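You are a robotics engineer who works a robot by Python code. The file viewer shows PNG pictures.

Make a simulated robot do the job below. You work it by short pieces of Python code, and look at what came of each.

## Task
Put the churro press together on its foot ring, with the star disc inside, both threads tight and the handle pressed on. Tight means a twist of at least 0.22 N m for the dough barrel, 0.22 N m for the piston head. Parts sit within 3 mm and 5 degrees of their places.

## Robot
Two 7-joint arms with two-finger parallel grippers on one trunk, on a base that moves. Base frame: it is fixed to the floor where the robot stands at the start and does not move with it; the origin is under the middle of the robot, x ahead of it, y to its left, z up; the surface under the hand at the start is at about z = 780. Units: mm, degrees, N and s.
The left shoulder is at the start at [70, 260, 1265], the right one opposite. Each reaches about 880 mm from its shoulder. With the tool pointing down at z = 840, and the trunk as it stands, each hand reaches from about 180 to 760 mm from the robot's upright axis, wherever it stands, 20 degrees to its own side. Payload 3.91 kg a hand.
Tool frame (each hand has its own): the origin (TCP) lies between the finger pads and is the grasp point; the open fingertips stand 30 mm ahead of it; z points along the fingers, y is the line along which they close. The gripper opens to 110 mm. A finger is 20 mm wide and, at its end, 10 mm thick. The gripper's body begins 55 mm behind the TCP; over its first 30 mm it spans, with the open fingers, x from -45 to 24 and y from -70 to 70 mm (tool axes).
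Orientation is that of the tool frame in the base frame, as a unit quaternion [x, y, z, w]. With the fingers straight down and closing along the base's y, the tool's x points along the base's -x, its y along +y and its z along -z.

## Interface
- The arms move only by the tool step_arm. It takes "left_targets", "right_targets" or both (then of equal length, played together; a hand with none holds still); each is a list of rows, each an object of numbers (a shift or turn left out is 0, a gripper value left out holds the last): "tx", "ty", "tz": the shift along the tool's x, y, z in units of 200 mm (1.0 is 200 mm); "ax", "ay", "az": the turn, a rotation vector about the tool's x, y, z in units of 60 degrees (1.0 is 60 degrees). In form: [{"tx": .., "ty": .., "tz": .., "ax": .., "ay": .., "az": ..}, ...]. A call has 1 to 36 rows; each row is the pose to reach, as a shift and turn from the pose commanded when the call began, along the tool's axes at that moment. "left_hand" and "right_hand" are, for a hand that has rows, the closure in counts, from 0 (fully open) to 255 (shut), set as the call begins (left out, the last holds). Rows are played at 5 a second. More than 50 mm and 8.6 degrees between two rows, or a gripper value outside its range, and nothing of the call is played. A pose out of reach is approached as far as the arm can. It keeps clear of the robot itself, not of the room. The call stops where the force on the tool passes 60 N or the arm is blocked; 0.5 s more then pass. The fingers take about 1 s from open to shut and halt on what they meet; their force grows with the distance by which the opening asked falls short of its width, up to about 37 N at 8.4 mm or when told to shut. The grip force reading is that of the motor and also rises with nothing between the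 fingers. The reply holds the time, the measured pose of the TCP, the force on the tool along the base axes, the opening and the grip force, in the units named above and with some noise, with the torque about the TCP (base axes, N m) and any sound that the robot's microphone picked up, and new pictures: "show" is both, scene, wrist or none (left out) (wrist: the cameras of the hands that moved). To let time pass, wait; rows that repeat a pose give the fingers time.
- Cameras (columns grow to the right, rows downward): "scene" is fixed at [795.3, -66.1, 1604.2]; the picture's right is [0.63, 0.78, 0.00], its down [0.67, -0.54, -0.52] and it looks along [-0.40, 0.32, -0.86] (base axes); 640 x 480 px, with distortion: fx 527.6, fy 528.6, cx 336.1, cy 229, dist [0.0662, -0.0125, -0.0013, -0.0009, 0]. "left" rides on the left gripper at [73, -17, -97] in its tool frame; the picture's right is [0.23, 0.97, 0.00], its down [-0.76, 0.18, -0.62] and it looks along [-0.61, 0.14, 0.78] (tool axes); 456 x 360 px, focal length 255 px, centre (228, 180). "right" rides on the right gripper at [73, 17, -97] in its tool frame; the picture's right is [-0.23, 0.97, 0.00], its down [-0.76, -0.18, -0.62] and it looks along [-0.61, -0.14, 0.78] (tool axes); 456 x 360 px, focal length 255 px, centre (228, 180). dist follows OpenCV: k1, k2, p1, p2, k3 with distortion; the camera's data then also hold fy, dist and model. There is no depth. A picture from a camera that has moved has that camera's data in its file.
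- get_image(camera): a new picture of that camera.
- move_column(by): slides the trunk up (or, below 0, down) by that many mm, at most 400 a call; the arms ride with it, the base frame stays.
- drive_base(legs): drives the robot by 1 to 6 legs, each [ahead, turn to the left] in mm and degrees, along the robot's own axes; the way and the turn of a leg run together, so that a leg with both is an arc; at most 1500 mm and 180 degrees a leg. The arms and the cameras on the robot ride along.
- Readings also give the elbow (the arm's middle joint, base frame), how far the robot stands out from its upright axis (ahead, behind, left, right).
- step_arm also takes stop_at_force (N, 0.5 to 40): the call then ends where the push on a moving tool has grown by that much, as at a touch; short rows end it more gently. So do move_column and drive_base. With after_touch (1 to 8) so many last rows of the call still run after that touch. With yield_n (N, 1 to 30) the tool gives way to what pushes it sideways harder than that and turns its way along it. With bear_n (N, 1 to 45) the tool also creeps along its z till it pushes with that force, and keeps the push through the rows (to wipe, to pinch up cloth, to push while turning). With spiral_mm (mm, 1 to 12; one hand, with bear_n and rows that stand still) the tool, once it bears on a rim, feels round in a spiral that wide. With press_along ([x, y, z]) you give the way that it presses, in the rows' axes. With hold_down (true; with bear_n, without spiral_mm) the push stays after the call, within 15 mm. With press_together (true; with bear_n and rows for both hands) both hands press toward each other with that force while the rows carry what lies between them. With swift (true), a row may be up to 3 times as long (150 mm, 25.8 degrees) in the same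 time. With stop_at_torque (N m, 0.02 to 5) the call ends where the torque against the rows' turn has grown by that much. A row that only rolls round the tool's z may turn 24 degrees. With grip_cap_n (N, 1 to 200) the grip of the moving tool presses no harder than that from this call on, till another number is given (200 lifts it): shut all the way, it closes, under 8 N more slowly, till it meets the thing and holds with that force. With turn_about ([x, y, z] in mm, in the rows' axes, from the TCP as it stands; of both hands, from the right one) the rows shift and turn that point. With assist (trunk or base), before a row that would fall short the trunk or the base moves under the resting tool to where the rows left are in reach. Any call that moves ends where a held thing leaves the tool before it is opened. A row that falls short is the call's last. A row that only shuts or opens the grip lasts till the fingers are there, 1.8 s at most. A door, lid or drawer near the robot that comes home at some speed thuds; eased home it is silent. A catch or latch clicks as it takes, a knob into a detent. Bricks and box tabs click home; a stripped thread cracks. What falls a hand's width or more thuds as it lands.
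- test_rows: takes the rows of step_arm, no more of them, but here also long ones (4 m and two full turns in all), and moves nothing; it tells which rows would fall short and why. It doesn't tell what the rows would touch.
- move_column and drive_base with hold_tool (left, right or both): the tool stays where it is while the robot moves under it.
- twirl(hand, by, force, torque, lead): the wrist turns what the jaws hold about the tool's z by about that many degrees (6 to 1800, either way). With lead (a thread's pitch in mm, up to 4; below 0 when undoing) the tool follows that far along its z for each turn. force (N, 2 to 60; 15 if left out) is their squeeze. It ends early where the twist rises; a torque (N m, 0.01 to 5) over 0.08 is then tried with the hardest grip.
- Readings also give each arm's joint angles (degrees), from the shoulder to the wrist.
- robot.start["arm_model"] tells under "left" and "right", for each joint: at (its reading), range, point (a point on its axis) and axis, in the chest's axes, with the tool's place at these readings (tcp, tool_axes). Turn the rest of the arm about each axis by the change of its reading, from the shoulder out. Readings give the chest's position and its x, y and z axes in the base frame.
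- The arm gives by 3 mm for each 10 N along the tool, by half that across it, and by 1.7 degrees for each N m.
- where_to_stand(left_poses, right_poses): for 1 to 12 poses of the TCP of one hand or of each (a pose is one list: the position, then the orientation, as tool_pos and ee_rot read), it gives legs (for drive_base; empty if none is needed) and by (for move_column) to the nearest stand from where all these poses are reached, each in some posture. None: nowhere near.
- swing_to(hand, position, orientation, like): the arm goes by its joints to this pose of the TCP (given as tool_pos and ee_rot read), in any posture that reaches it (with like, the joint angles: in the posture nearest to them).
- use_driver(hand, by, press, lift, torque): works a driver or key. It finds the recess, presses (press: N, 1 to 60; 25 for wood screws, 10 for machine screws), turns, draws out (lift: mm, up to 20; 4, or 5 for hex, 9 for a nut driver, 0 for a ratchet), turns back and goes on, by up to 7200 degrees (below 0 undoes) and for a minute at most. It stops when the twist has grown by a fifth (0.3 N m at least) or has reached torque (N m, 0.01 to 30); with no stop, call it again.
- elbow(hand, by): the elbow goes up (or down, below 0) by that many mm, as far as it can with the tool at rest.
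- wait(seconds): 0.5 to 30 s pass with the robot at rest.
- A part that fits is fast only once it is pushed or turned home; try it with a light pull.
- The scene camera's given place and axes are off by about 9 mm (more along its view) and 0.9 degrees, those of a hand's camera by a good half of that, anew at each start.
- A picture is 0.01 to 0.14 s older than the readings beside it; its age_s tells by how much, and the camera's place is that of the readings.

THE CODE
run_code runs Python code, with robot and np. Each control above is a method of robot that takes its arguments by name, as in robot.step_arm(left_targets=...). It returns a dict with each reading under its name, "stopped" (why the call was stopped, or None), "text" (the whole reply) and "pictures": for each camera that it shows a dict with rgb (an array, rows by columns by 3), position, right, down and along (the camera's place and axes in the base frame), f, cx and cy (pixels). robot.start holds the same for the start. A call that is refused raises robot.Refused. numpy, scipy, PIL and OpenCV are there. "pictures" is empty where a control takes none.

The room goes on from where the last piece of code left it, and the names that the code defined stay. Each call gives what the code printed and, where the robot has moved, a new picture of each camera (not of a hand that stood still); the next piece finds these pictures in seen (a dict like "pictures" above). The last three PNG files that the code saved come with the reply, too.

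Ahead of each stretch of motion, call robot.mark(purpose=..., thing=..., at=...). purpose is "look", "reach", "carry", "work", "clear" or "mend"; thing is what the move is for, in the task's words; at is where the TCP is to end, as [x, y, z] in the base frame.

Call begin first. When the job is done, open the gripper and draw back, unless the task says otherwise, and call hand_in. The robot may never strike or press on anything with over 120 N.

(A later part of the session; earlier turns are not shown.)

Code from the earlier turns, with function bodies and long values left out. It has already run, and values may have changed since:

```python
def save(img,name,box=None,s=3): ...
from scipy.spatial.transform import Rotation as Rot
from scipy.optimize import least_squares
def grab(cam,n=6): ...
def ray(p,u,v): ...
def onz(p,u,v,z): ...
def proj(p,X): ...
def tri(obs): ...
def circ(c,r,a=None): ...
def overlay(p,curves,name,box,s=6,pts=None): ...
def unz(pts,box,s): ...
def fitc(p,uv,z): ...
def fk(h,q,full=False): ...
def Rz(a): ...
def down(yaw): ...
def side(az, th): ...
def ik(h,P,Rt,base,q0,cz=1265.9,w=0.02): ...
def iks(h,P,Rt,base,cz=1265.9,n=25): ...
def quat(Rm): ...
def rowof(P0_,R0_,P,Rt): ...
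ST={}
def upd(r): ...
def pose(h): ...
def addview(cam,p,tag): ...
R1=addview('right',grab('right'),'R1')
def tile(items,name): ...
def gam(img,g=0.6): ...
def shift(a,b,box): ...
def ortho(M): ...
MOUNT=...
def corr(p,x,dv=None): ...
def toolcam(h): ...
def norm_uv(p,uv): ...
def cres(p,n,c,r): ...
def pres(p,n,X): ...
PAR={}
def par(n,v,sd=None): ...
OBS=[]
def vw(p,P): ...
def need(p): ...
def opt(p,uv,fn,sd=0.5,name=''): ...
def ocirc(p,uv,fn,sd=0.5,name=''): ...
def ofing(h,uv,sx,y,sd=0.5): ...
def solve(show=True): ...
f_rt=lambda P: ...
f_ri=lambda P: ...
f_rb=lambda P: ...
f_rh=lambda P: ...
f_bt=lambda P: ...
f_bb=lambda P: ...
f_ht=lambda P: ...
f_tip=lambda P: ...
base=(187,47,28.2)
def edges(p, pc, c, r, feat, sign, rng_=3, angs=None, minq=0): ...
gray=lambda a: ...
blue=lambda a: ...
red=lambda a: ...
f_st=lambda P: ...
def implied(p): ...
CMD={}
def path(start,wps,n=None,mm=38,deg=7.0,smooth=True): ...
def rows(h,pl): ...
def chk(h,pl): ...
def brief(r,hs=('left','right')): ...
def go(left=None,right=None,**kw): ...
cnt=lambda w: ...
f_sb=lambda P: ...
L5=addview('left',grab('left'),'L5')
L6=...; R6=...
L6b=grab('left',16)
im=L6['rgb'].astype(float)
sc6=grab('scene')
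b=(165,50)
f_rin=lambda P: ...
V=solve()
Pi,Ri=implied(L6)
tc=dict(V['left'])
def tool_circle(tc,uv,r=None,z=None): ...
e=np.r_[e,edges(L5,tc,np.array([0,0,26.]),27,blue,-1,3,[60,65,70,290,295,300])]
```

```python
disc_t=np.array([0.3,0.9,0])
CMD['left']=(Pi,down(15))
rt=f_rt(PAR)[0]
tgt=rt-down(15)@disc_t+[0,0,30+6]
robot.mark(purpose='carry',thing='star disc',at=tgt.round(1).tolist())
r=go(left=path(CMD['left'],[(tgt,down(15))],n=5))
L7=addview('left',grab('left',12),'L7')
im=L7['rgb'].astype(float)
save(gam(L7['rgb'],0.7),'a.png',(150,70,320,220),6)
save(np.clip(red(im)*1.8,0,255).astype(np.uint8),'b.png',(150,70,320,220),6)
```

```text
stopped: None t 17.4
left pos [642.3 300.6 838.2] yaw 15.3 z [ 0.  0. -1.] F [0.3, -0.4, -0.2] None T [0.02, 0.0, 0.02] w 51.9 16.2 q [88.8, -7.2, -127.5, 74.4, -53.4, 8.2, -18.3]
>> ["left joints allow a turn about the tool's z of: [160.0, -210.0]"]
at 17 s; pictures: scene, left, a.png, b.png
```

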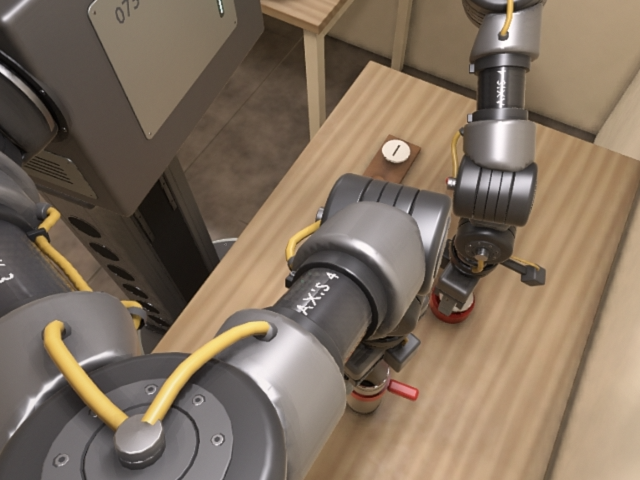

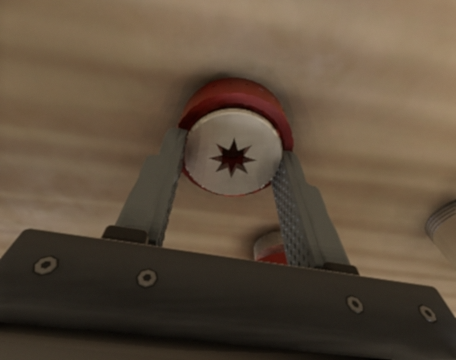

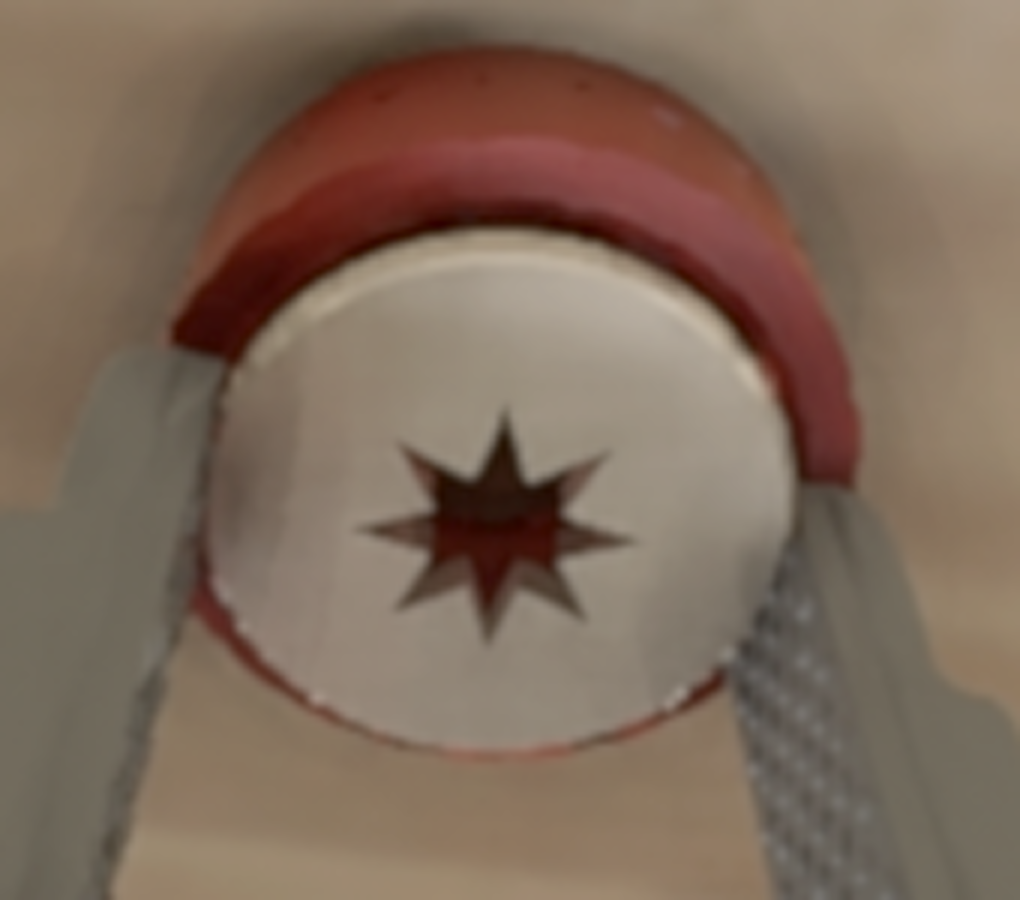

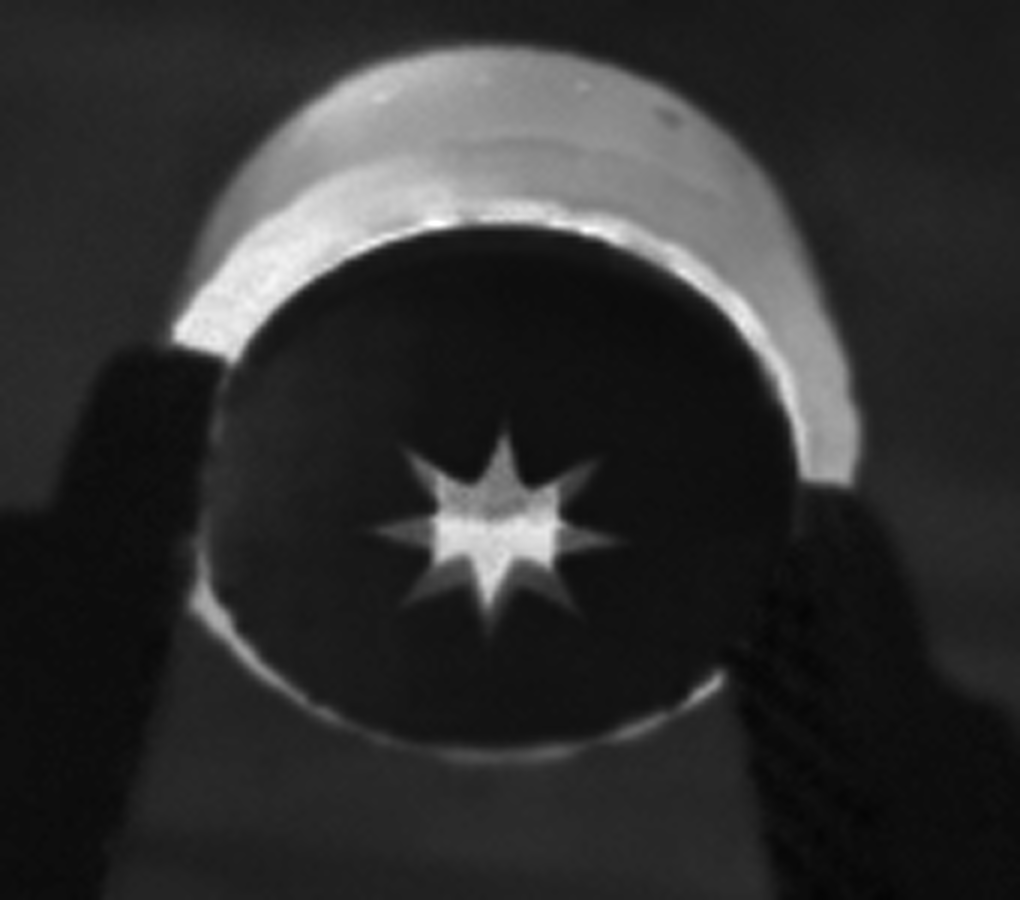

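```python
b=(150,70)
rt7=unz([(172,332),(230,250),(320,182),(420,146),(520,137),(620,158),(730,220),(810,305),(852,385),(861,440),(856,478),(192,606),(250,672),(320,718),(400,750),(490,763),(580,752),(660,725),(720,688)],b,6)
rb7=unz([(225,195),(290,115),(380,62),(490,43),(600,60),(700,115),(775,200)],b,6)
ocirc(L7,rt7,f_rt,0.3,'rt');ocirc(L7,rb7,f_rb,0.4,'rb')
V=solve(False)
Pi,Ri=implied(L7);print(Pi,PAR['ring'],PAR['ringd'],PAR['tz'])
print('ring top in tool',Ri.T@(f_rt(PAR)[0]-Pi))
tc=dict(V['left'])
print('ring alone',tool_circle(tc,rt7,r=35.1))
dt7=unz([(210,560),(245,636),(315,700),(400,738),(490,749),(590,737),(670,705),(730,660),(782,560),(798,480),(778,405),(735,345),(670,295),(590,263),(500,251),(400,270),(320,312),(255,372)],b,6)
print('disc alone',tool_circle(tc,dt7,r=27.0),tool_circle(tc,dt7,z=25.5))
for z in (24,25,26): print('star centre',onz(tc,*unz([(497,534)],b,6)[0],z))
overlay(V['L7'],[circ(*f(PAR)) for f in(f_rt,f_rin,f_rb)],'c.png',(150,70,320,220),6,dt7)
```

```text
[643.87153034 301.24023413 839.05990337] [643.52080027 299.87846772] [25.82170545 34.7548997  28.65131231 19.80397205 10.12299001] [778.4655528]
ring top in tool [-0.75743896  1.22006895 34.77142485]
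ring alone (array([-1.74,  1.49, 36.21]), np.float64(0.53))
disc alone (array([ 1.21,  0.89, 24.97]), np.float64(0.52)) (array([ 0.87,  0.98, 27.12]), np.float64(0.52))
star centre [ 1.52078517  0.49963611 24.        ]
star centre [ 0.88108288  0.66171604 25.        ]
star centre [ 0.24138059  0.82379596 26.        ]
at 17 s; pictures: c.png
```

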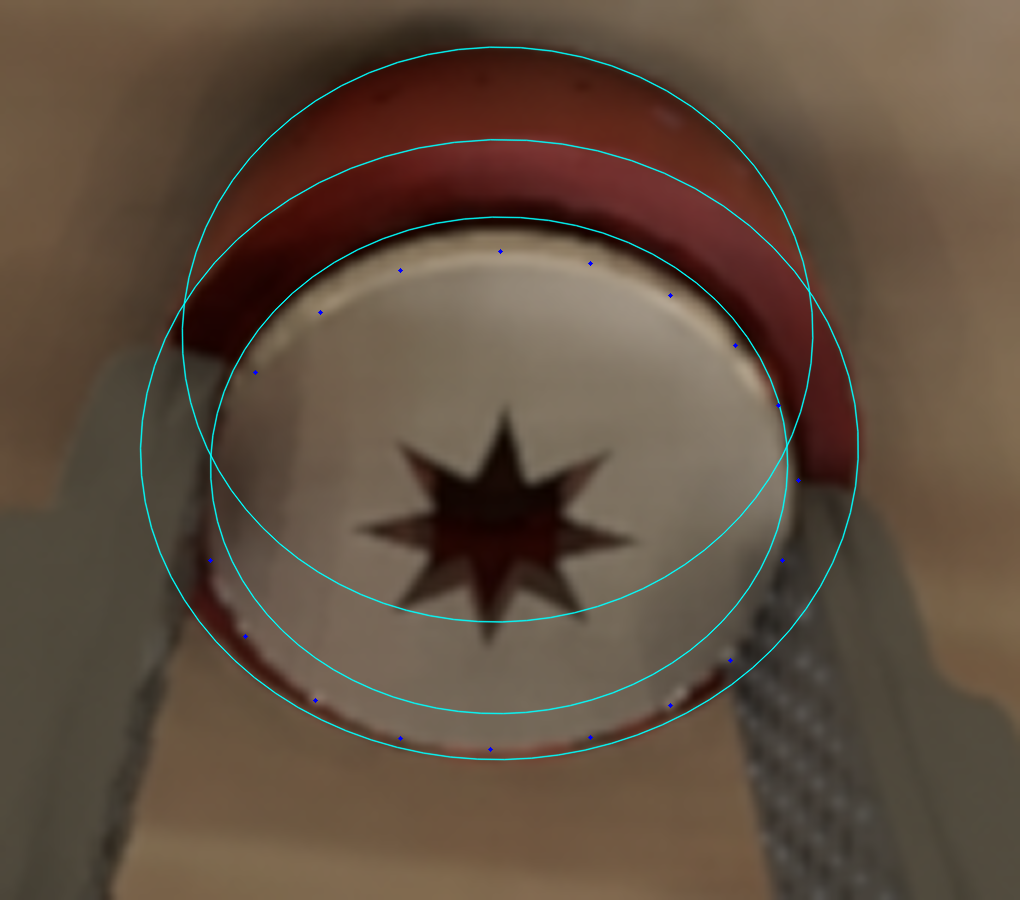

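```python
P,Rt=CMD['left']
p1=P+Rt@np.array([-1.6,0.4,2.0])
pl=[(p1,Rt)]+[(p1+Rt@np.array([0,0,d]),Rt) for d in np.arange(1,7.1,1)]
robot.mark(purpose='carry',thing='star disc',at=(p1-[0,0,3.5]).round(1).tolist())
r=go(left=pl,stop_at_force=2.5)
L8=addview('left',grab('left',12),'L8')
im=L8['rgb'].astype(float)
save(gam(L8['rgb'],0.7),'a.png',(150,70,320,220),6)
save(np.clip(red(im)*1.8,0,255).astype(np.uint8),'b.png',(150,70,320,220),6)
print(shift(L7,L8,(212,135,254,180)))
```

```text
stopped: stopped in row 4 (left hand): the force on the tool changed by as much as was asked; the commanded pose now lies on the row's line, as far along as the tool got t 18.8
left pos [641.  299.9 835.6] yaw 15.3 z [ 0.  0. -1.] F [-1.0, -0.7, 0.7] None T [-0.03, 0.01, -0.03] w 51.9 15.9 q [88.5, -7.1, -127.6, 74.6, -53.3, 7.8, -18.2]
>> ["left joints allow a turn about the tool's z of: [160.0, -210.0]", "stopped in row 4 (left hand): the force on the tool changed by as much as was asked; the commanded pose now lies on the row's line, as far along as the tool got"]
[-0.01785338  0.00127429]
at 19 s; pictures: scene, a.png, b.png
```

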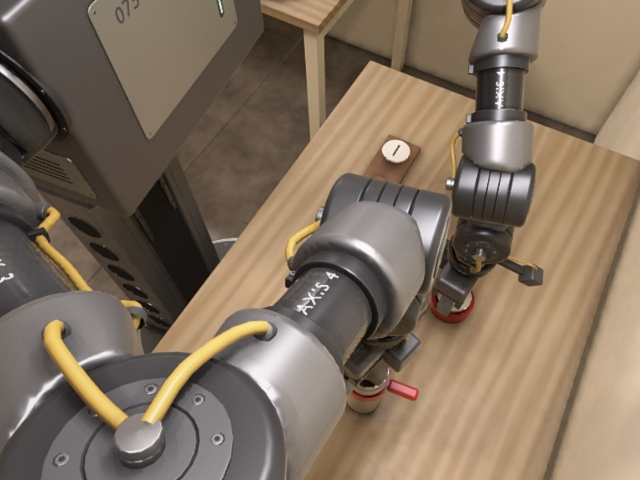

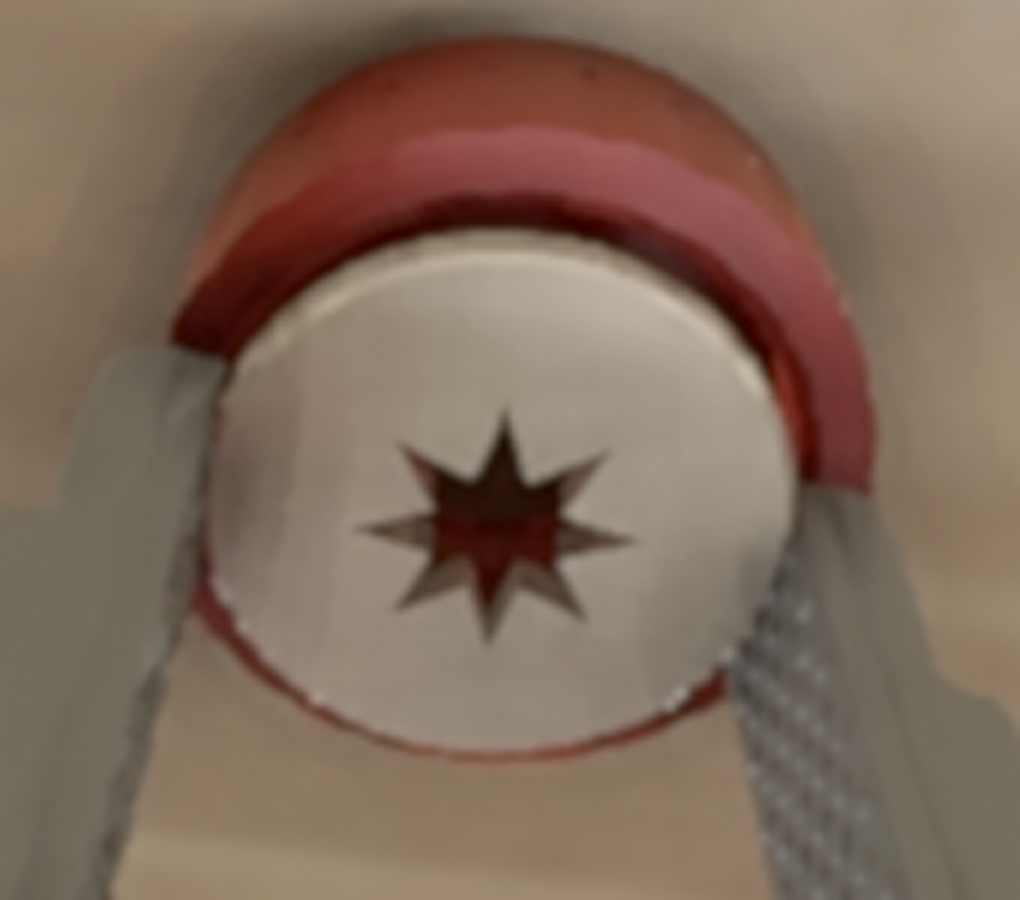

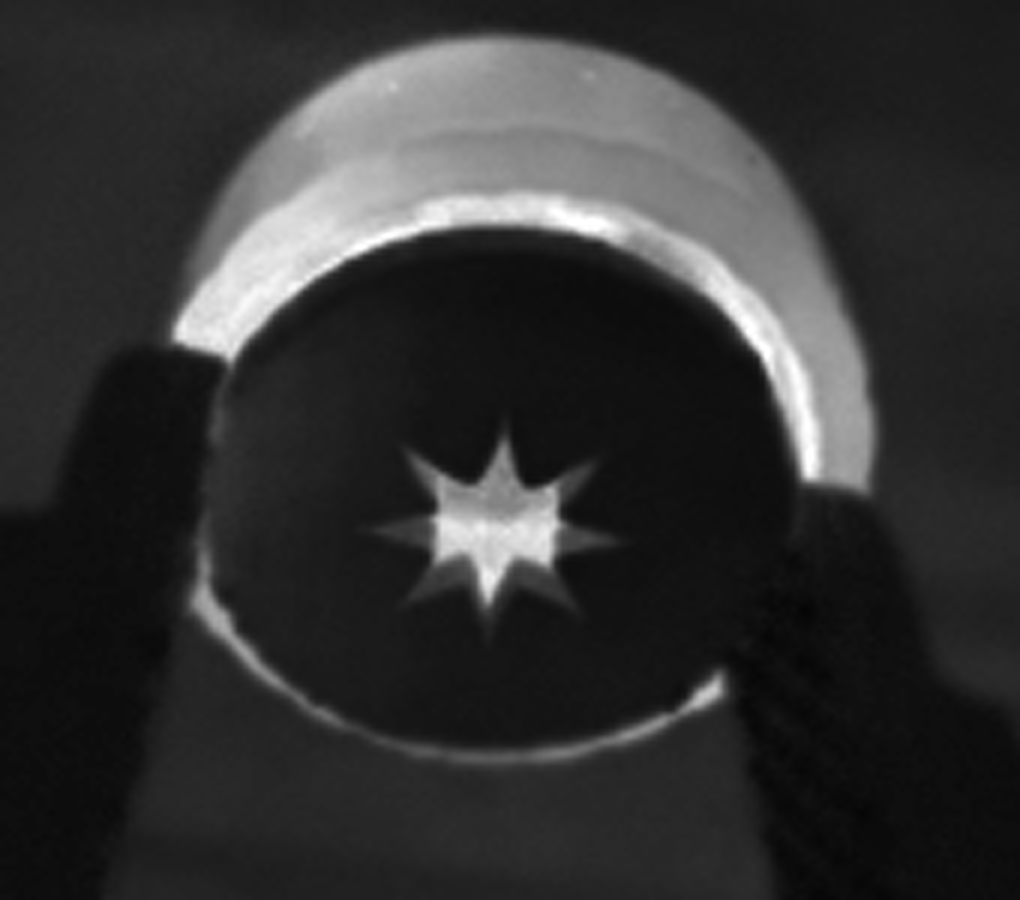

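```python
b=(150,70)
rt8=unz([(172,330),(230,243),(320,175),(420,138),(520,127),(620,145),(740,208),(820,295),(865,380),(877,435),(870,488),(192,606),(250,674),(320,722),(400,753),(490,767),(580,757),(660,730),(722,697)],b,6)
ri8=unz([(420,205),(520,192),(600,207),(700,254),(770,325),(810,410),(819,470),(340,232),(275,280)],b,6)
print('ring outer',tool_circle(tc,rt8,r=35.0),tool_circle(tc,rt8,z=30),tool_circle(tc,rt8,z=31))
print('ring inner',tool_circle(tc,ri8,z=30))
db8=unz([(245,345),(320,277),(410,238),(500,226),(600,241),(690,288),(755,352)],b,6)
print('disc bottom',tool_circle(tc,db8,z=30))
tc['rgb']=gam(L8['rgb'],0.7)
c=tool_circle(tc,rt8,z=30)[0]
overlay(tc,[circ([c[0],c[1],30],c[2]),circ([c[0],c[1],30],28.7),circ([0.9,0.8,30],27)],'c.png',(150,70,320,220),6)
```

```text
ring outer (array([ 0.32,  1.63, 33.23]), np.float64(0.57)) (array([ 2.27,  1.11, 34.1 ]), np.float64(0.57)) (array([ 1.66,  1.27, 34.38]), np.float64(0.57))
ring inner (array([ 1.55,  0.87, 29.57]), np.float64(0.26))
disc bottom (array([ 0.18,  0.74, 28.11]), np.float64(0.11))
at 19 s; pictures: c.png
```

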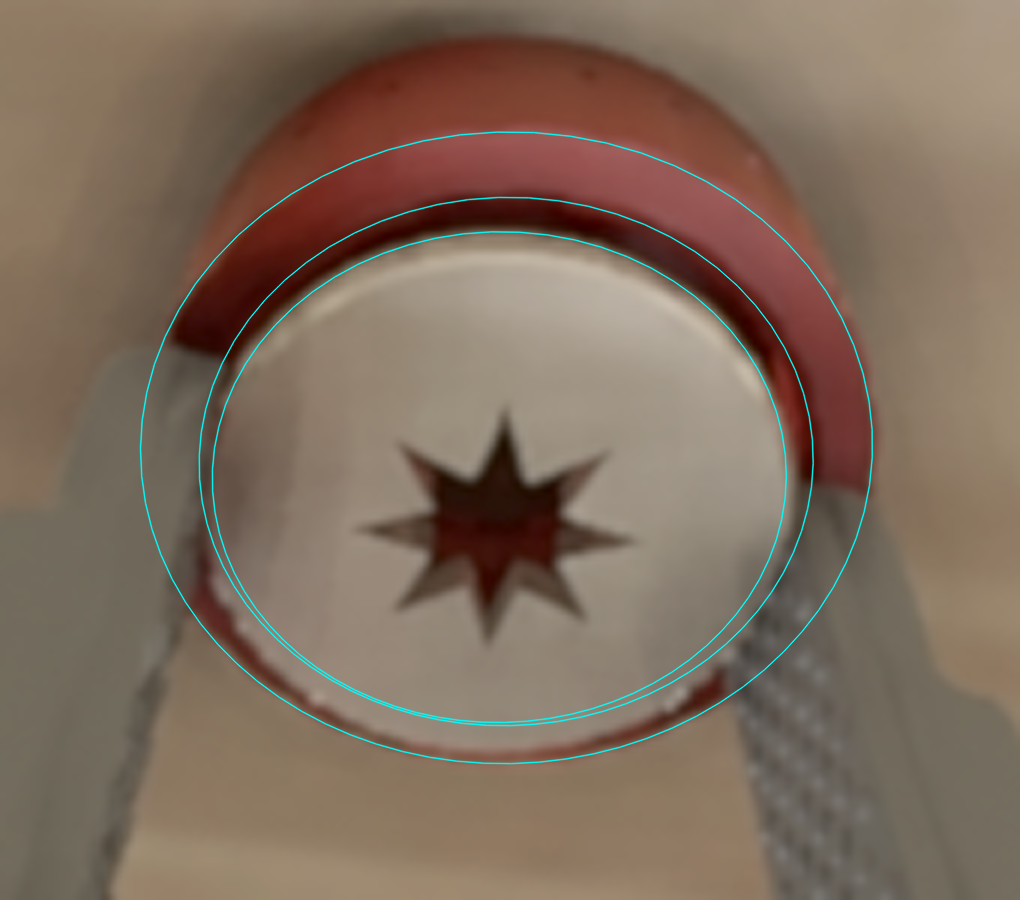

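```python
P,Rt=CMD['left'];Rt=down(15)
CMD['left']=(P,Rt)
p1=P+Rt@np.array([0.5,0.3,0])
robot.mark(purpose='clear',thing='star disc',at=p1.round(1).tolist())
r=go(left=[(p1,Rt)]*3,left_hand=cnt(86))
L9=addview('left',grab('left',12),'L9')
save(gam(L9['rgb'],0.7),'a.png',(150,60,320,210),6)
```

```text
stopped: None t 19.8
left pos [641.2 299.9 835.4] yaw 15.3 z [ 0.  0. -1.] F [0.5, 0.3, -0.7] [0.28, -0.22, -0.03] T [0.0, 0.0, -0.02] w 86.0 0.0 q [88.5, -7.1, -127.6, 74.5, -53.3, 7.8, -18.3]
>> ["left joints allow a turn about the tool's z of: [160.0, -210.0]"]
at 20 s; pictures: scene, left, a.png
```

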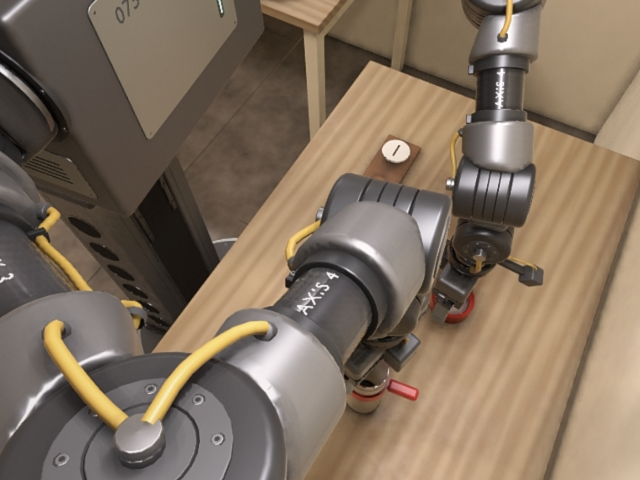

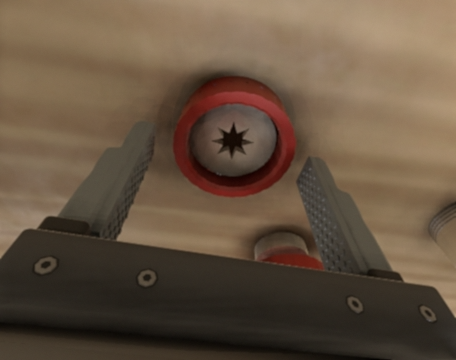

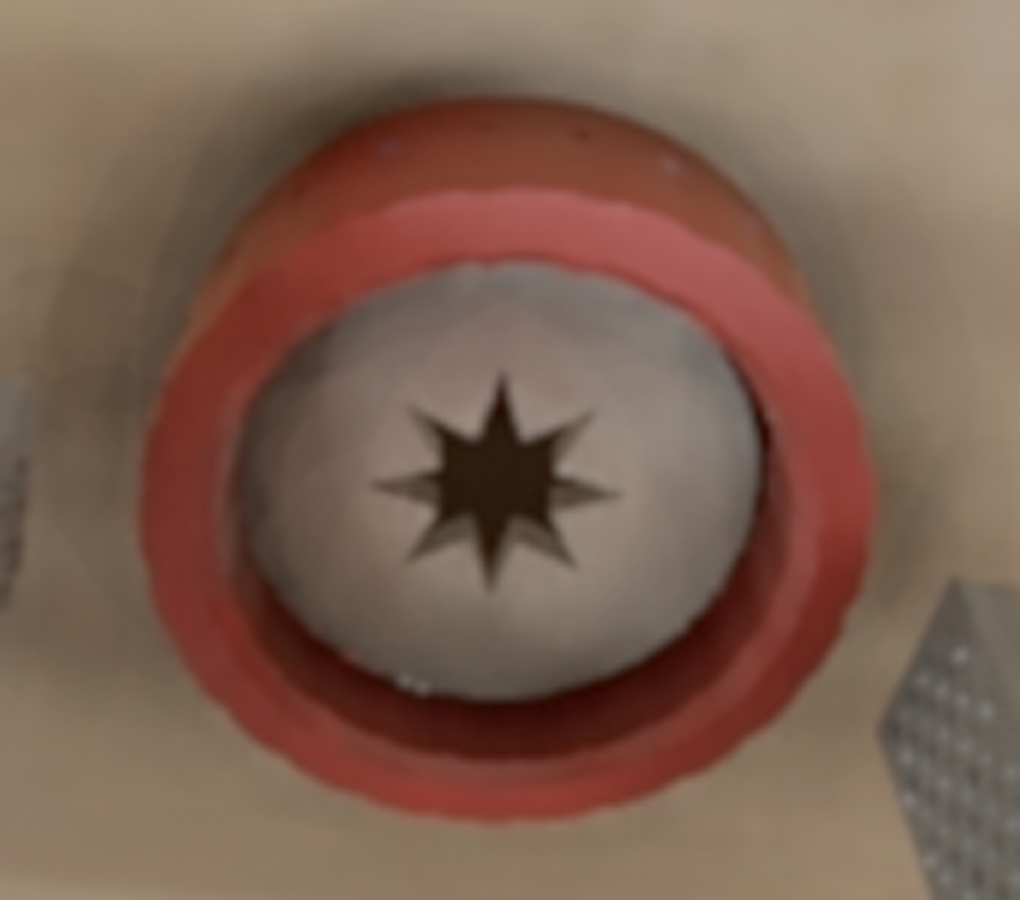

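```python
s8=unz([(505,403),(612,451),(637,541),(585,623),(488,648),(396,610),(355,529),(399,440)],(150,70),6)
s9=unz([(503,367),(599,409),(623,494),(579,570),(491,598),(407,565),(369,486),(409,405)],(150,60),6)
X=np.array([onz(tc,u,v,25.3) for u,v in s8]);c0=X.mean(0);print(c0,np.linalg.norm(X-c0,axis=1))
def f(x): return (proj(tc,(X-c0)@Rot.from_rotvec(np.radians(x[:3])).as_matrix().T+x[3:])-s9).ravel()
s=least_squares(f,[0,0,0,0,0,42]);print('disc pose',s.x.round(2),np.std(s.fun))
b=(150,60)
rt9=unz([(137,510),(160,385),(230,290),(320,225),(420,193),(520,186),(620,203),(740,268),(830,365),(878,490),(850,620),(770,722),(650,797),(500,826),(370,803),(250,737),(170,635)],b,6)
rb9=unz([(225,250),(295,168),(385,115),(500,96),(610,113),(705,168),(780,255)],b,6)
ri9=unz([(212,510),(240,395),(320,315),(420,268),(520,258),(620,272),(720,325),(795,410),(822,510),(790,625),(700,725),(600,772),(490,785),(370,757),(275,690),(225,600)],b,6)
print(tool_circle(tc,rt9,r=35.0),tool_circle(tc,rt9,z=31),tool_circle(tc,ri9,z=31),tool_circle(tc,rb9,r=35.0))
ocirc(L9,rt9,f_rt,0.3,'rt');ocirc(L9,rb9,f_rb,0.4,'rb')
V=solve()
Pi6,Ri6=implied(L6)
v=dict(V['scene0']);v['rgb']=sc6['rgb']
t,Rm=MOUNT['left']
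def cube(cen,Rm,h):
    C=np.array([[i,j,k] for i in(-1,1) for j in(-1,1) for k in(-1,1)])*h@Rm.T+cen
    return [C[[a,b]] for a in range(8) for b in range(a) if bin(a^b).count('1')==1]
overlay(v,[c@Ri6.T+Pi6 for c in cube(t-Rm[:,2]*12,Rm,np.array([12,12,10.]))]+[np.array([t,t+Rm[:,2]*3])@Ri6.T+Pi6,np.array([[10,27,30],[-10,27,30],[-10,37,30],[10,37,30],[10,27,30]])@Ri6.T+Pi6],'a.png',(420,220,580,330),7)
```

```text
[ 0.66801596  0.71878337 25.3       ] [13.62374951 13.44675182 12.98721846 13.32736794 13.30715141 12.97644837
 13.11402244 13.22925109]
disc pose [ 1.61  0.19 -0.75  0.44  0.95 45.11] 0.1533287477775463
(array([ 0.97,  1.2 , 32.32]), np.float64(0.57)) (array([ 1.76,  0.99, 34.63]), np.float64(0.57)) (array([ 1.97,  1.93, 28.85]), np.float64(0.44)) (array([-1.29,  1.62, 65.37]), np.float64(0.16))
scene [-0.37  0.24  0.08 -6.09 -4.14 -2.02] +- [0.1 0.1 0.1 2.1 2.3 2.2]
left [ 0.52 -0.46 -0.25 -0.39 -4.92  0.8 ] +- [0.2 0.2 0.1 0.5 0.5 0.5]
right [-0.64 -0.05  0.35  4.5   2.21 16.89] +- [0.1 0.1 0.1 0.3 0.4 0.5]
tz [778.96] +- [1.1]
fw [9.45] +- [0.1]
fz [29.92] +- [0.5]
star [389.5  364.83 804.91] +- [0.6 0.6 1.2]
round [419.89 277.2  805.08] +- [0.7 0.8 1.3]
slit [357.06 435.3  805.22] +- [0.8 0.8 1.9]
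hand [491.03 502.08 810.39] +- [1.  0.9 1.6]
c1 [404.16 222.47 785.27] +- [0.8 0.9 1.4]
c2 [469.39 248.92 785.94] +- [0.8 0.8 1.3]
c3 [372.84 489.04 787.37] +- [0.8 0.8 1.8]
c4 [308.36 462.82 787.21] +- [0.8 0.9 2.2]
ring [643.   299.82] +- [0.6 0.5]
ringd [25.56 34.74 28.63 19.79  9.92] +- [0.5 0.2 0.2 0.2 1.1]
bar [664.78  88.55] +- [0.7 0.6]
bard [149.33  27.07] +- [0.8 0.1]
head [556.71 201.37] +- [0.6 0.7]
headd [ 52.94  33.73 167.85] +- [1.2 0.4 1.3]
dr [26.88] +- [0.2]
dt [4.39] +- [0.6]
rin [28.01] +- [0.2]
[('right0:bb', 1.9), ('left:finger', 1.3), ('left:finger', 2.2), ('L6:rb', 1.2), ('L6:rt', 1.4), ('L6:rin', 1.3), ('L6:rin2', 3.0), ('L7:rt', 1.2), ('L7:rb', 1.4), ('L9:rt', 1.3), ('L9:rb', 1.5)]
at 20 s; pictures: a.png
```

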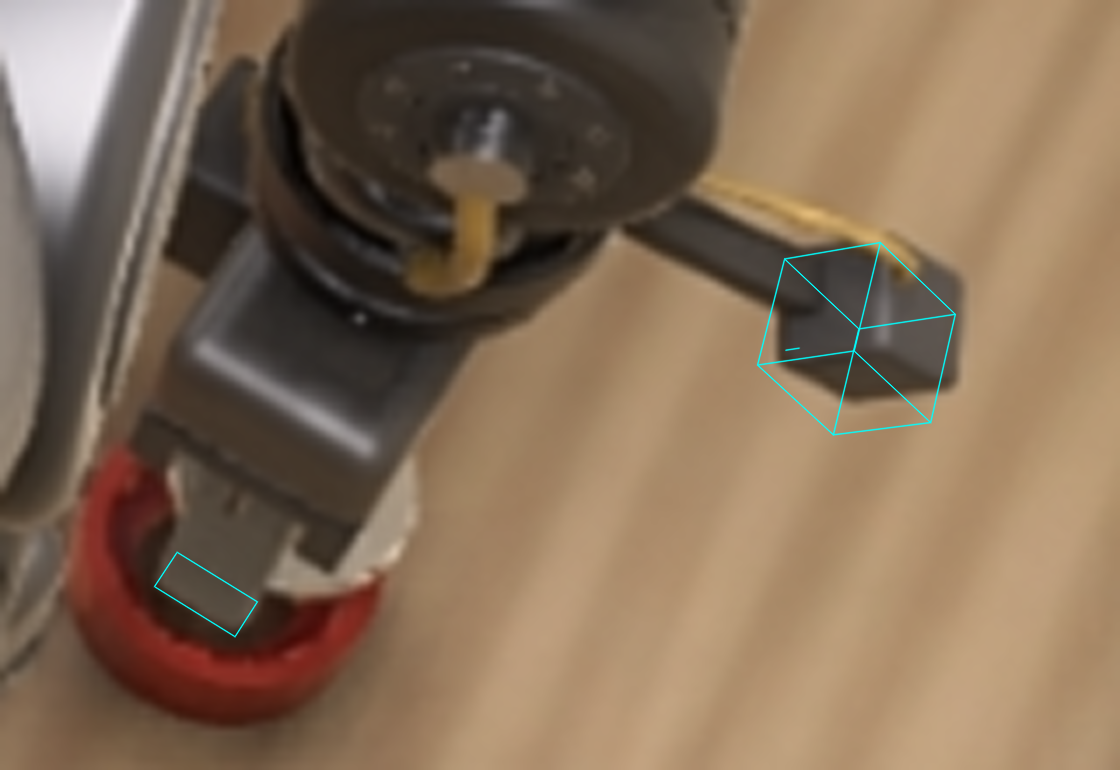

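```python
par('col',[115,97,31])
f_ct=lambda P:(np.r_[P['bar'],P['tz']+P['col'][0]],P['col'][2])
f_cb=lambda P:(np.r_[P['bar'],P['tz']+P['col'][1]],P['col'][2])
ocirc(R1,unz([(270,385),(330,345),(420,340),(520,385),(610,475),(665,580),(670,670)],(10,0),8),f_ct,0.6,'ct')
ocirc(R1,unz([(440,305),(530,322),(620,385),(700,480),(728,590),(715,645)],(10,0),8),f_cb,0.6,'cb')
ocirc(R6,unz([(119,480),(150,365),(205,290),(300,226),(410,203),(520,228),(620,305),(685,410),(706,510)],(165,0),7),f_ct,0.5,'ct')
ocirc(R6,unz([(290,208),(350,178),(415,168),(490,182),(560,218)],(165,0),7),f_cb,0.6,'cb')
V=solve(False);print(PAR['col'],PAR['bard'],PAR['bar'],PAR['tz'])
def wing(az,r1,r2,w,z1,z2):
    c=np.r_[PAR['bar'],PAR['tz']+(z1+z2)/2];out=[]
    for sg in(1,-1): out+=cube(c+sg*Rz(az)[:,0]*(r1+r2)/2,Rz(az),np.array([(r2-r1)/2,w/2,(z2-z1)/2]))
    return out
cv=wing(30,31,72,13,PAR['col'][1]+2,PAR['col'][0]-2)+[circ(*f_ct(PAR)),circ(*f_cb(PAR)),circ(*f_bt(PAR))]
overlay(V['R1'],cv,'a.png',(10,0,140,130),7);overlay(V['R6'],cv,'b.png',(145,0,295,150),6);overlay(V['scene0'],cv,'c.png',(310,340,425,420),8)
```

```text
[119.70172546  98.71832704  30.91123011] [149.60411731  26.98496162] [664.66589218  88.50245276] [778.95178453]
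at 20 s; pictures: a.png, b.png, c.png
```

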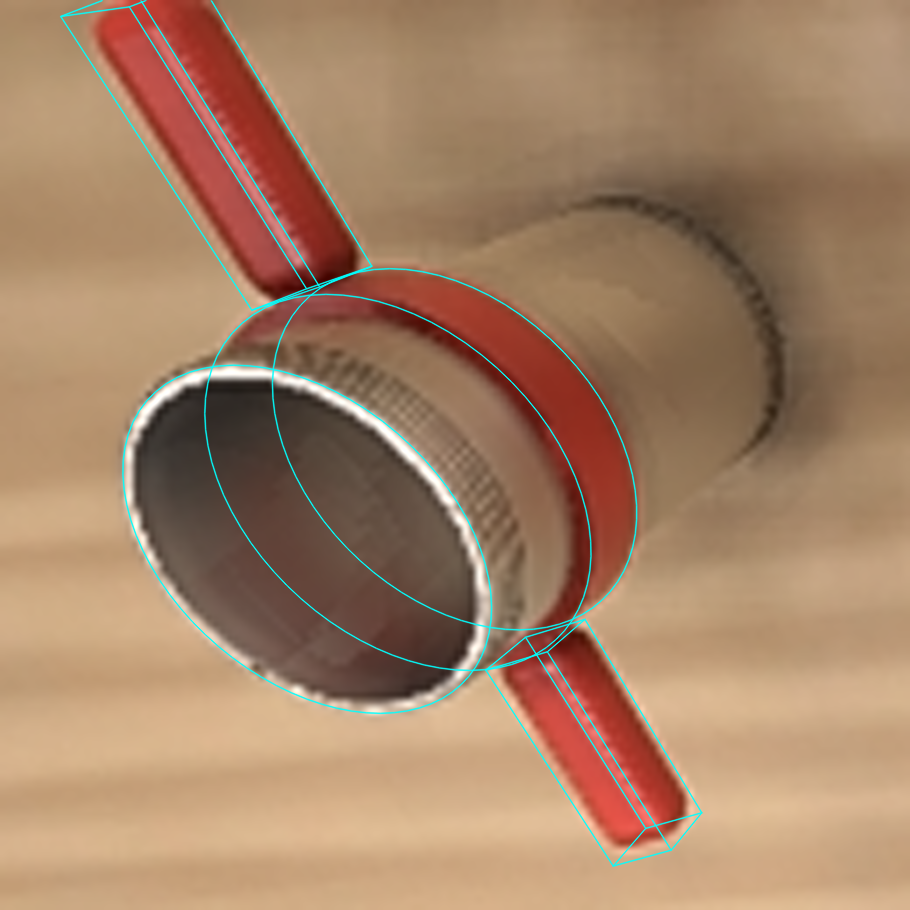

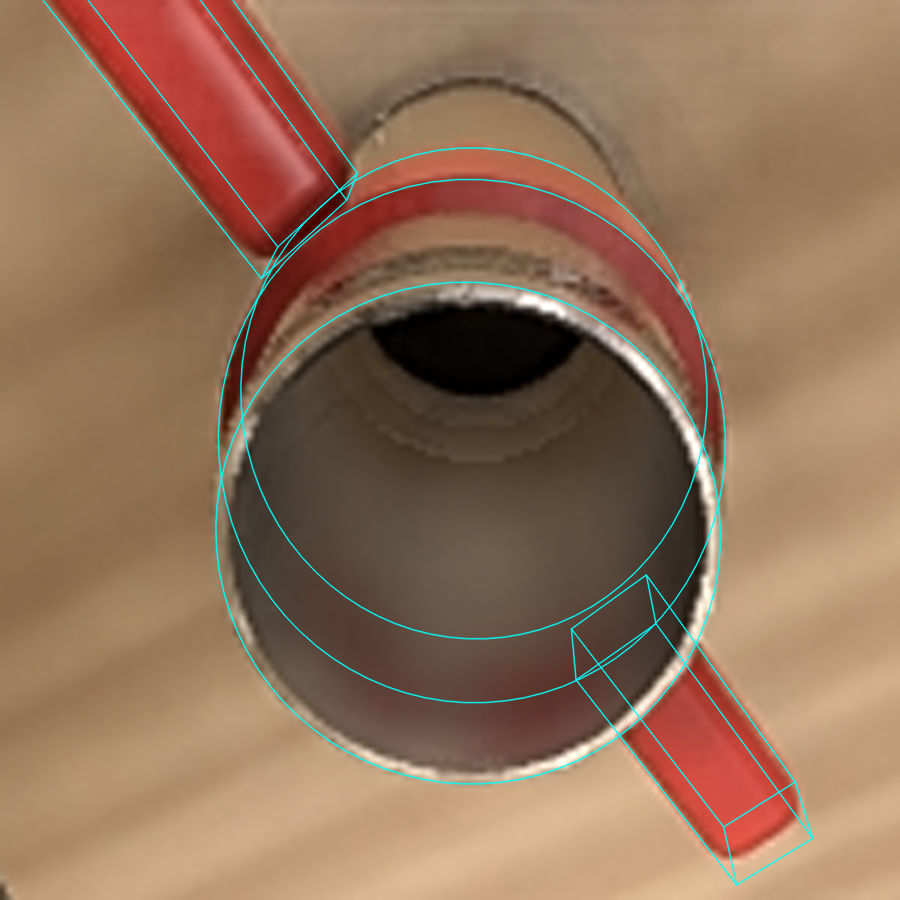

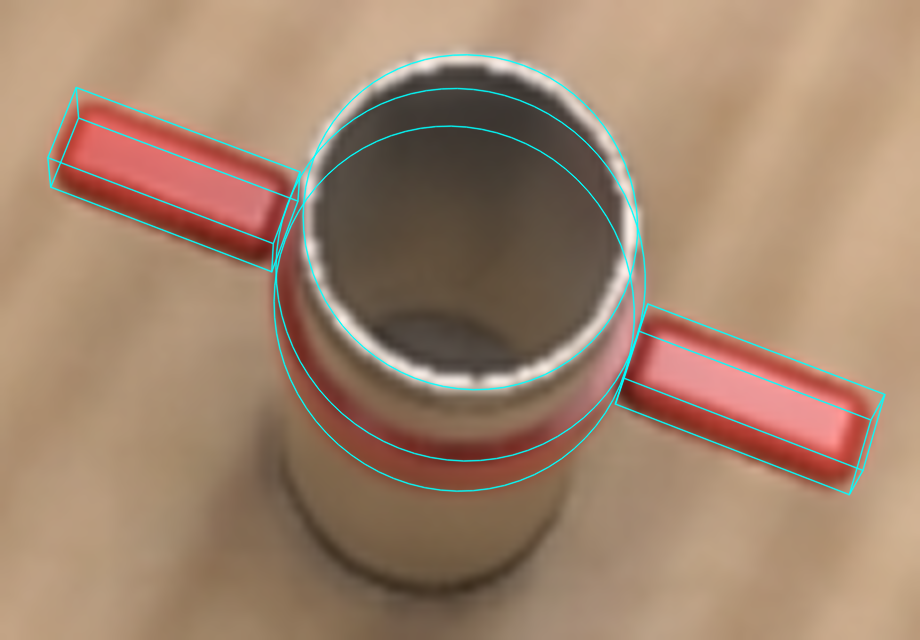

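```python
Pi,Ri=implied(L9);rt=f_rt(PAR)[0];print(Pi,'ring top in tool',Ri.T@(rt-Pi))
PiR,RiR=implied(R6);bt_=f_bt(PAR)[0];print(PiR,RiR.round(4),'barrel top in tool',RiR.T@(bt_-PiR))
CMD['left']=(Pi,down(15));CMD['right']=(PiR,down(186))
AZ,TH=-28,17
def sidepose(az,th,hc):
    Rt=side(az,th);return np.r_[rt[:2],hc]-Rt[:,2]*22,Rt
n=16;v=np.minimum(1,np.minimum((np.arange(n)+.5)/1.5,(n-np.arange(n)-.5)/2.5));u=np.cumsum(v)/v.sum()
h0=Pi[2]-22;h1=rt[2]+0.3
plL=[sidepose(15+(AZ-15)*(1-(1-t)**1.7),90+(TH-90)*t**1.15,h0+(h1-h0)*t**2+4*np.sin(np.pi*t)) for t in u]
gR=np.r_[bt_[:2],bt_[2]+4.5]
plR=path(CMD['right'],[(gR,down(188))],n=n)
print(chk('left',plL),chk('right',plR),plL[-1][0])
print(robot.test_rows(left_targets=rows('left',plL),right_targets=rows('right',plR))['text'])
q=np.array(ST['left_joint angles'])
for P,Rt in plL[1::2]:
    s=ik('left',P,Rt,base,q,1264);q=s[0];print(P.round(),s)
```

```text
[641.40675796 300.51784061 836.44900364] ring top in tool [ 1.17925849  1.10106348 31.94738683]
[ 666.39521717   87.21384999 1006.49516237] [[-0.9946 -0.1037  0.0051]
 [-0.1037  0.9946 -0.002 ]
 [-0.0049 -0.0025 -1.    ]] barrel top in tool [ 1.96958721  1.65446239 77.92665061]
(np.float64(4.3), np.float64(6.4)) (np.float64(5.1), np.float64(0.1)) [624.3238637  309.68403083 811.23585947]
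every row is in reach
[641. 300. 837.] (array([  90.,   -6., -129.,   80.,  -50.,    2.,  -22.]), np.float64(0.0), array([ 485.,  430., 1243.]), array([ 625.,  297., 1027.]))
[638. 300. 838.] (array([  91.,   -3., -131.,   89.,  -43.,  -11.,  -27.]), np.float64(0.0), array([ 478.,  450., 1250.]), array([ 592.,  301., 1022.]))
[634. 301. 837.] (array([  91.,    1., -134.,   97.,  -32.,  -23.,  -37.]), np.float64(0.0), array([ 466.,  477., 1247.]), array([ 558.,  313., 1011.]))
[631. 303. 834.] (array([  89.,    7., -138.,  101.,  -15.,  -33.,  -53.]), np.float64(0.0), array([ 448.,  507., 1233.]), array([528., 332., 991.]))
[628. 305. 829.] (array([  84.,   12., -143.,  102.,    8.,  -36.,  -75.]), np.float64(0.0), array([ 423.,  536., 1202.]), array([502., 354., 963.]))
[626. 308. 823.] (array([  77.,   16., -146.,   98.,   30.,  -31.,  -94.]), np.float64(0.0), array([ 396.,  553., 1157.]), array([483., 375., 927.]))
[625. 309. 815.] (array([  69.,   18., -146.,   91.,   47.,  -21., -105.]), np.float64(0.0), array([ 372.,  553., 1109.]), array([469., 391., 885.]))
[624. 310. 811.] (array([  65.,   18., -145.,   87.,   52.,  -17., -107.]), np.float64(0.0), array([ 362.,  549., 1088.]), array([464., 395., 867.]))
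at 20 s; pictures: scene
```

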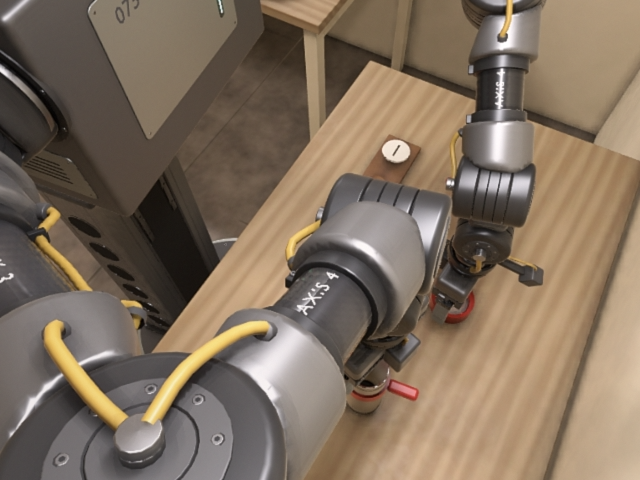

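```python
tilt=Rot.from_rotvec([0,-0.005,0]).as_matrix();print((tilt@down(186))[:,2])
CMD['right']=(PiR,tilt@down(186))
plR=path(CMD['right'],[(gR,down(188))],n=n)
robot.mark(purpose='reach',thing='foot ring and dough barrel',at=plL[-1][0].round(1).tolist())
r=go(left=plL,right=plR,right_hand=cnt(72),stop_at_force=12)
L10=addview('left',grab('left',10),'L10');R10=addview('right',grab('right',8),'R10')
save(gam(L10['rgb'],0.8),'a.png',(110,60,350,240),4);save(R10['rgb'],'b.png',(110,60,350,260),4)
```

```text
[ 0.00499998  0.         -0.9999875 ]
stopped: None t 23.4
left pos [623.  310.  811.9] yaw -28.2 z [ 0.846 -0.445 -0.294] F [0.4, -0.6, -0.2] None T [-0.01, 0.0, 0.03] w 86.0 0.0 q [55.0, 26.8, -121.4, 89.7, 35.2, -10.2, -119.2]
right pos [664.8  87.7 931.4] yaw -172.2 z [ 0.002 -0.004 -1.   ] F [0.4, 0.3, 0.3] None T [-0.02, -0.02, 0.03] w 71.8 0.1 q [99.9, 24.9, -120.6, 118.3, -62.5, -4.2, -159.7]
>> ["left joints allow a turn about the tool's z of: [60.0, -350.0]", "right joints allow a turn about the tool's z of: [330.0, -10.0]"]
at 23 s; pictures: scene, right, left, a.png, b.png
```

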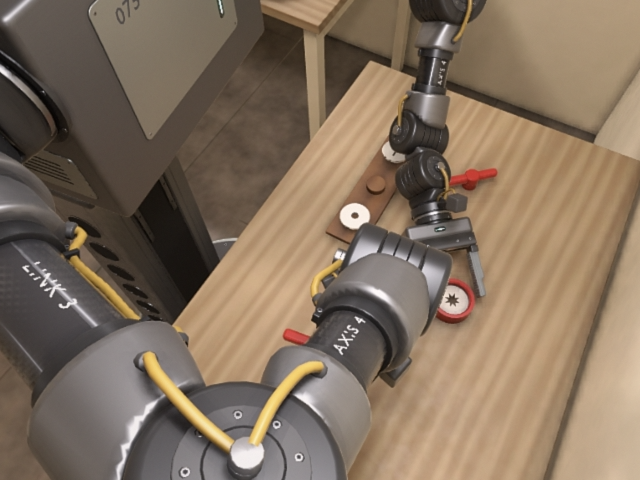

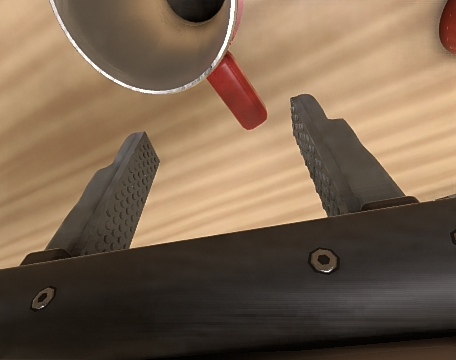

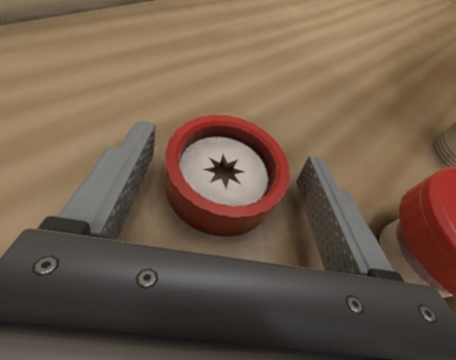

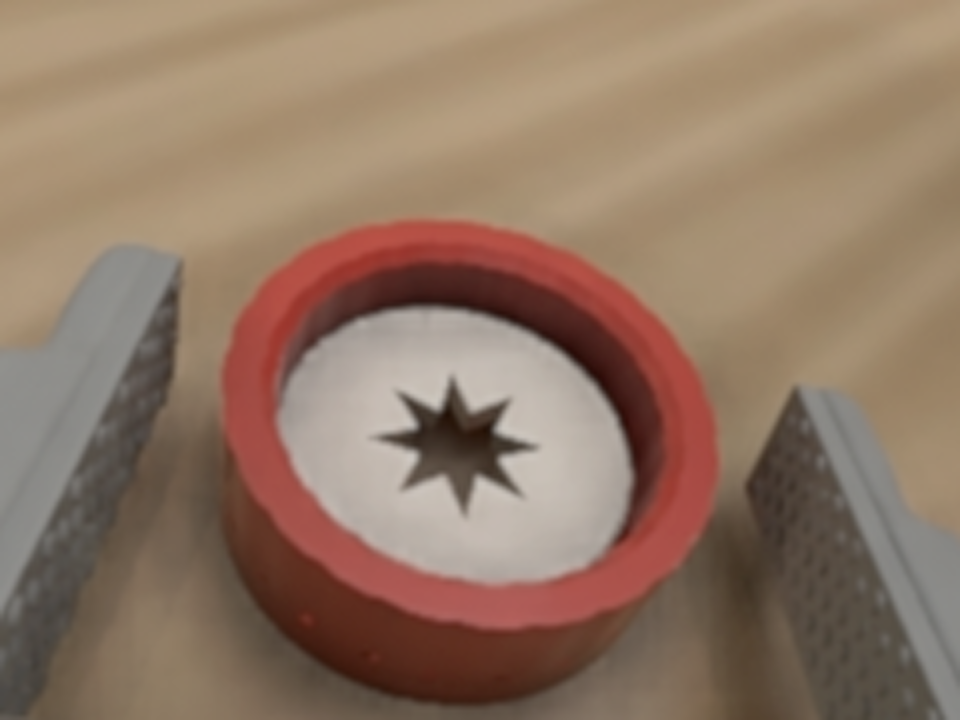

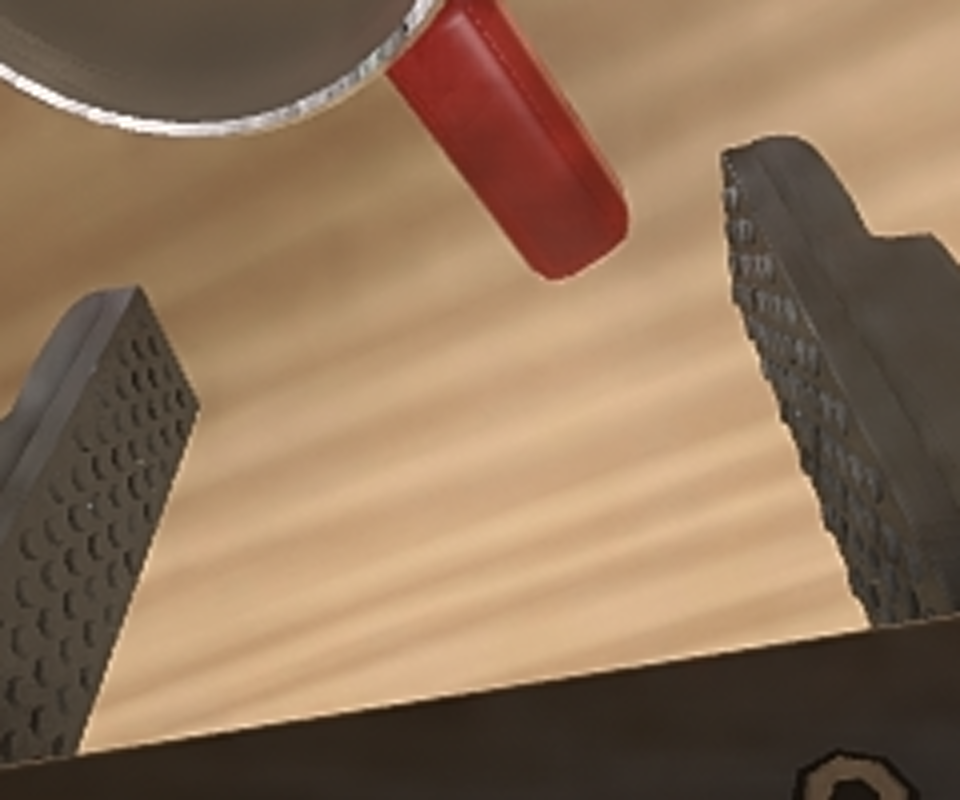

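```python
print(r['text'])
sc10=grab('scene')
save(R10['rgb'],'a.png',(30,0,290,140),4)
save(sc10['rgb'],'b.png',(260,280,440,420),5)
save(L10['rgb'],'c.png',(336,40,456,300),4)
```

```text
time_s: 23.4
left_tool_pos: [623.0, 310.0, 811.9]
left_ee_rot: [0.781, -0.194, 0.577, 0.142]
left_ft_force: [0.4, -0.6, -0.2]
left_wrist_torque: [-0.01, 0.0, 0.03]
left_grip_width: 86.0
left_grasp_force: 0.0
left_joint angles: [55.0, 26.8, -121.4, 89.7, 35.2, -10.2, -119.2]
left_elbow: [302.1, 569.6, 1050.5]
right_tool_pos: [664.8, 87.7, 931.4]
right_ee_rot: [-0.068, 0.998, -0.002, 0.001]
right_ft_force: [0.4, 0.3, 0.3]
right_wrist_torque: [-0.02, -0.02, 0.03]
right_grip_width: 71.8
right_grasp_force: 0.1
right_joint angles: [99.9, 24.9, -120.6, 118.3, -62.5, -4.2, -159.7]
right_elbow: [744.7, -102.7, 1310.1]
left joints allow a turn about the tool's z of: [60.0, -350.0]
right joints allow a turn about the tool's z of: [330.0, -10.0]
trunk travel left (down, up): [-775.0, 165.0]
robot x, y, heading: [184.7, 43.9, 28.0]
stands out: [569.0, 284.0, 489.0, 470.0]
chest position: [186.9, 46.3, 1264.4]
chest axes: [[0.881, 0.4732, -0.0001], [-0.4732, 0.881, 0.0], [0.0001, 0.0001, 1.0]]
at 23 s; pictures: a.png, b.png, c.png
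```

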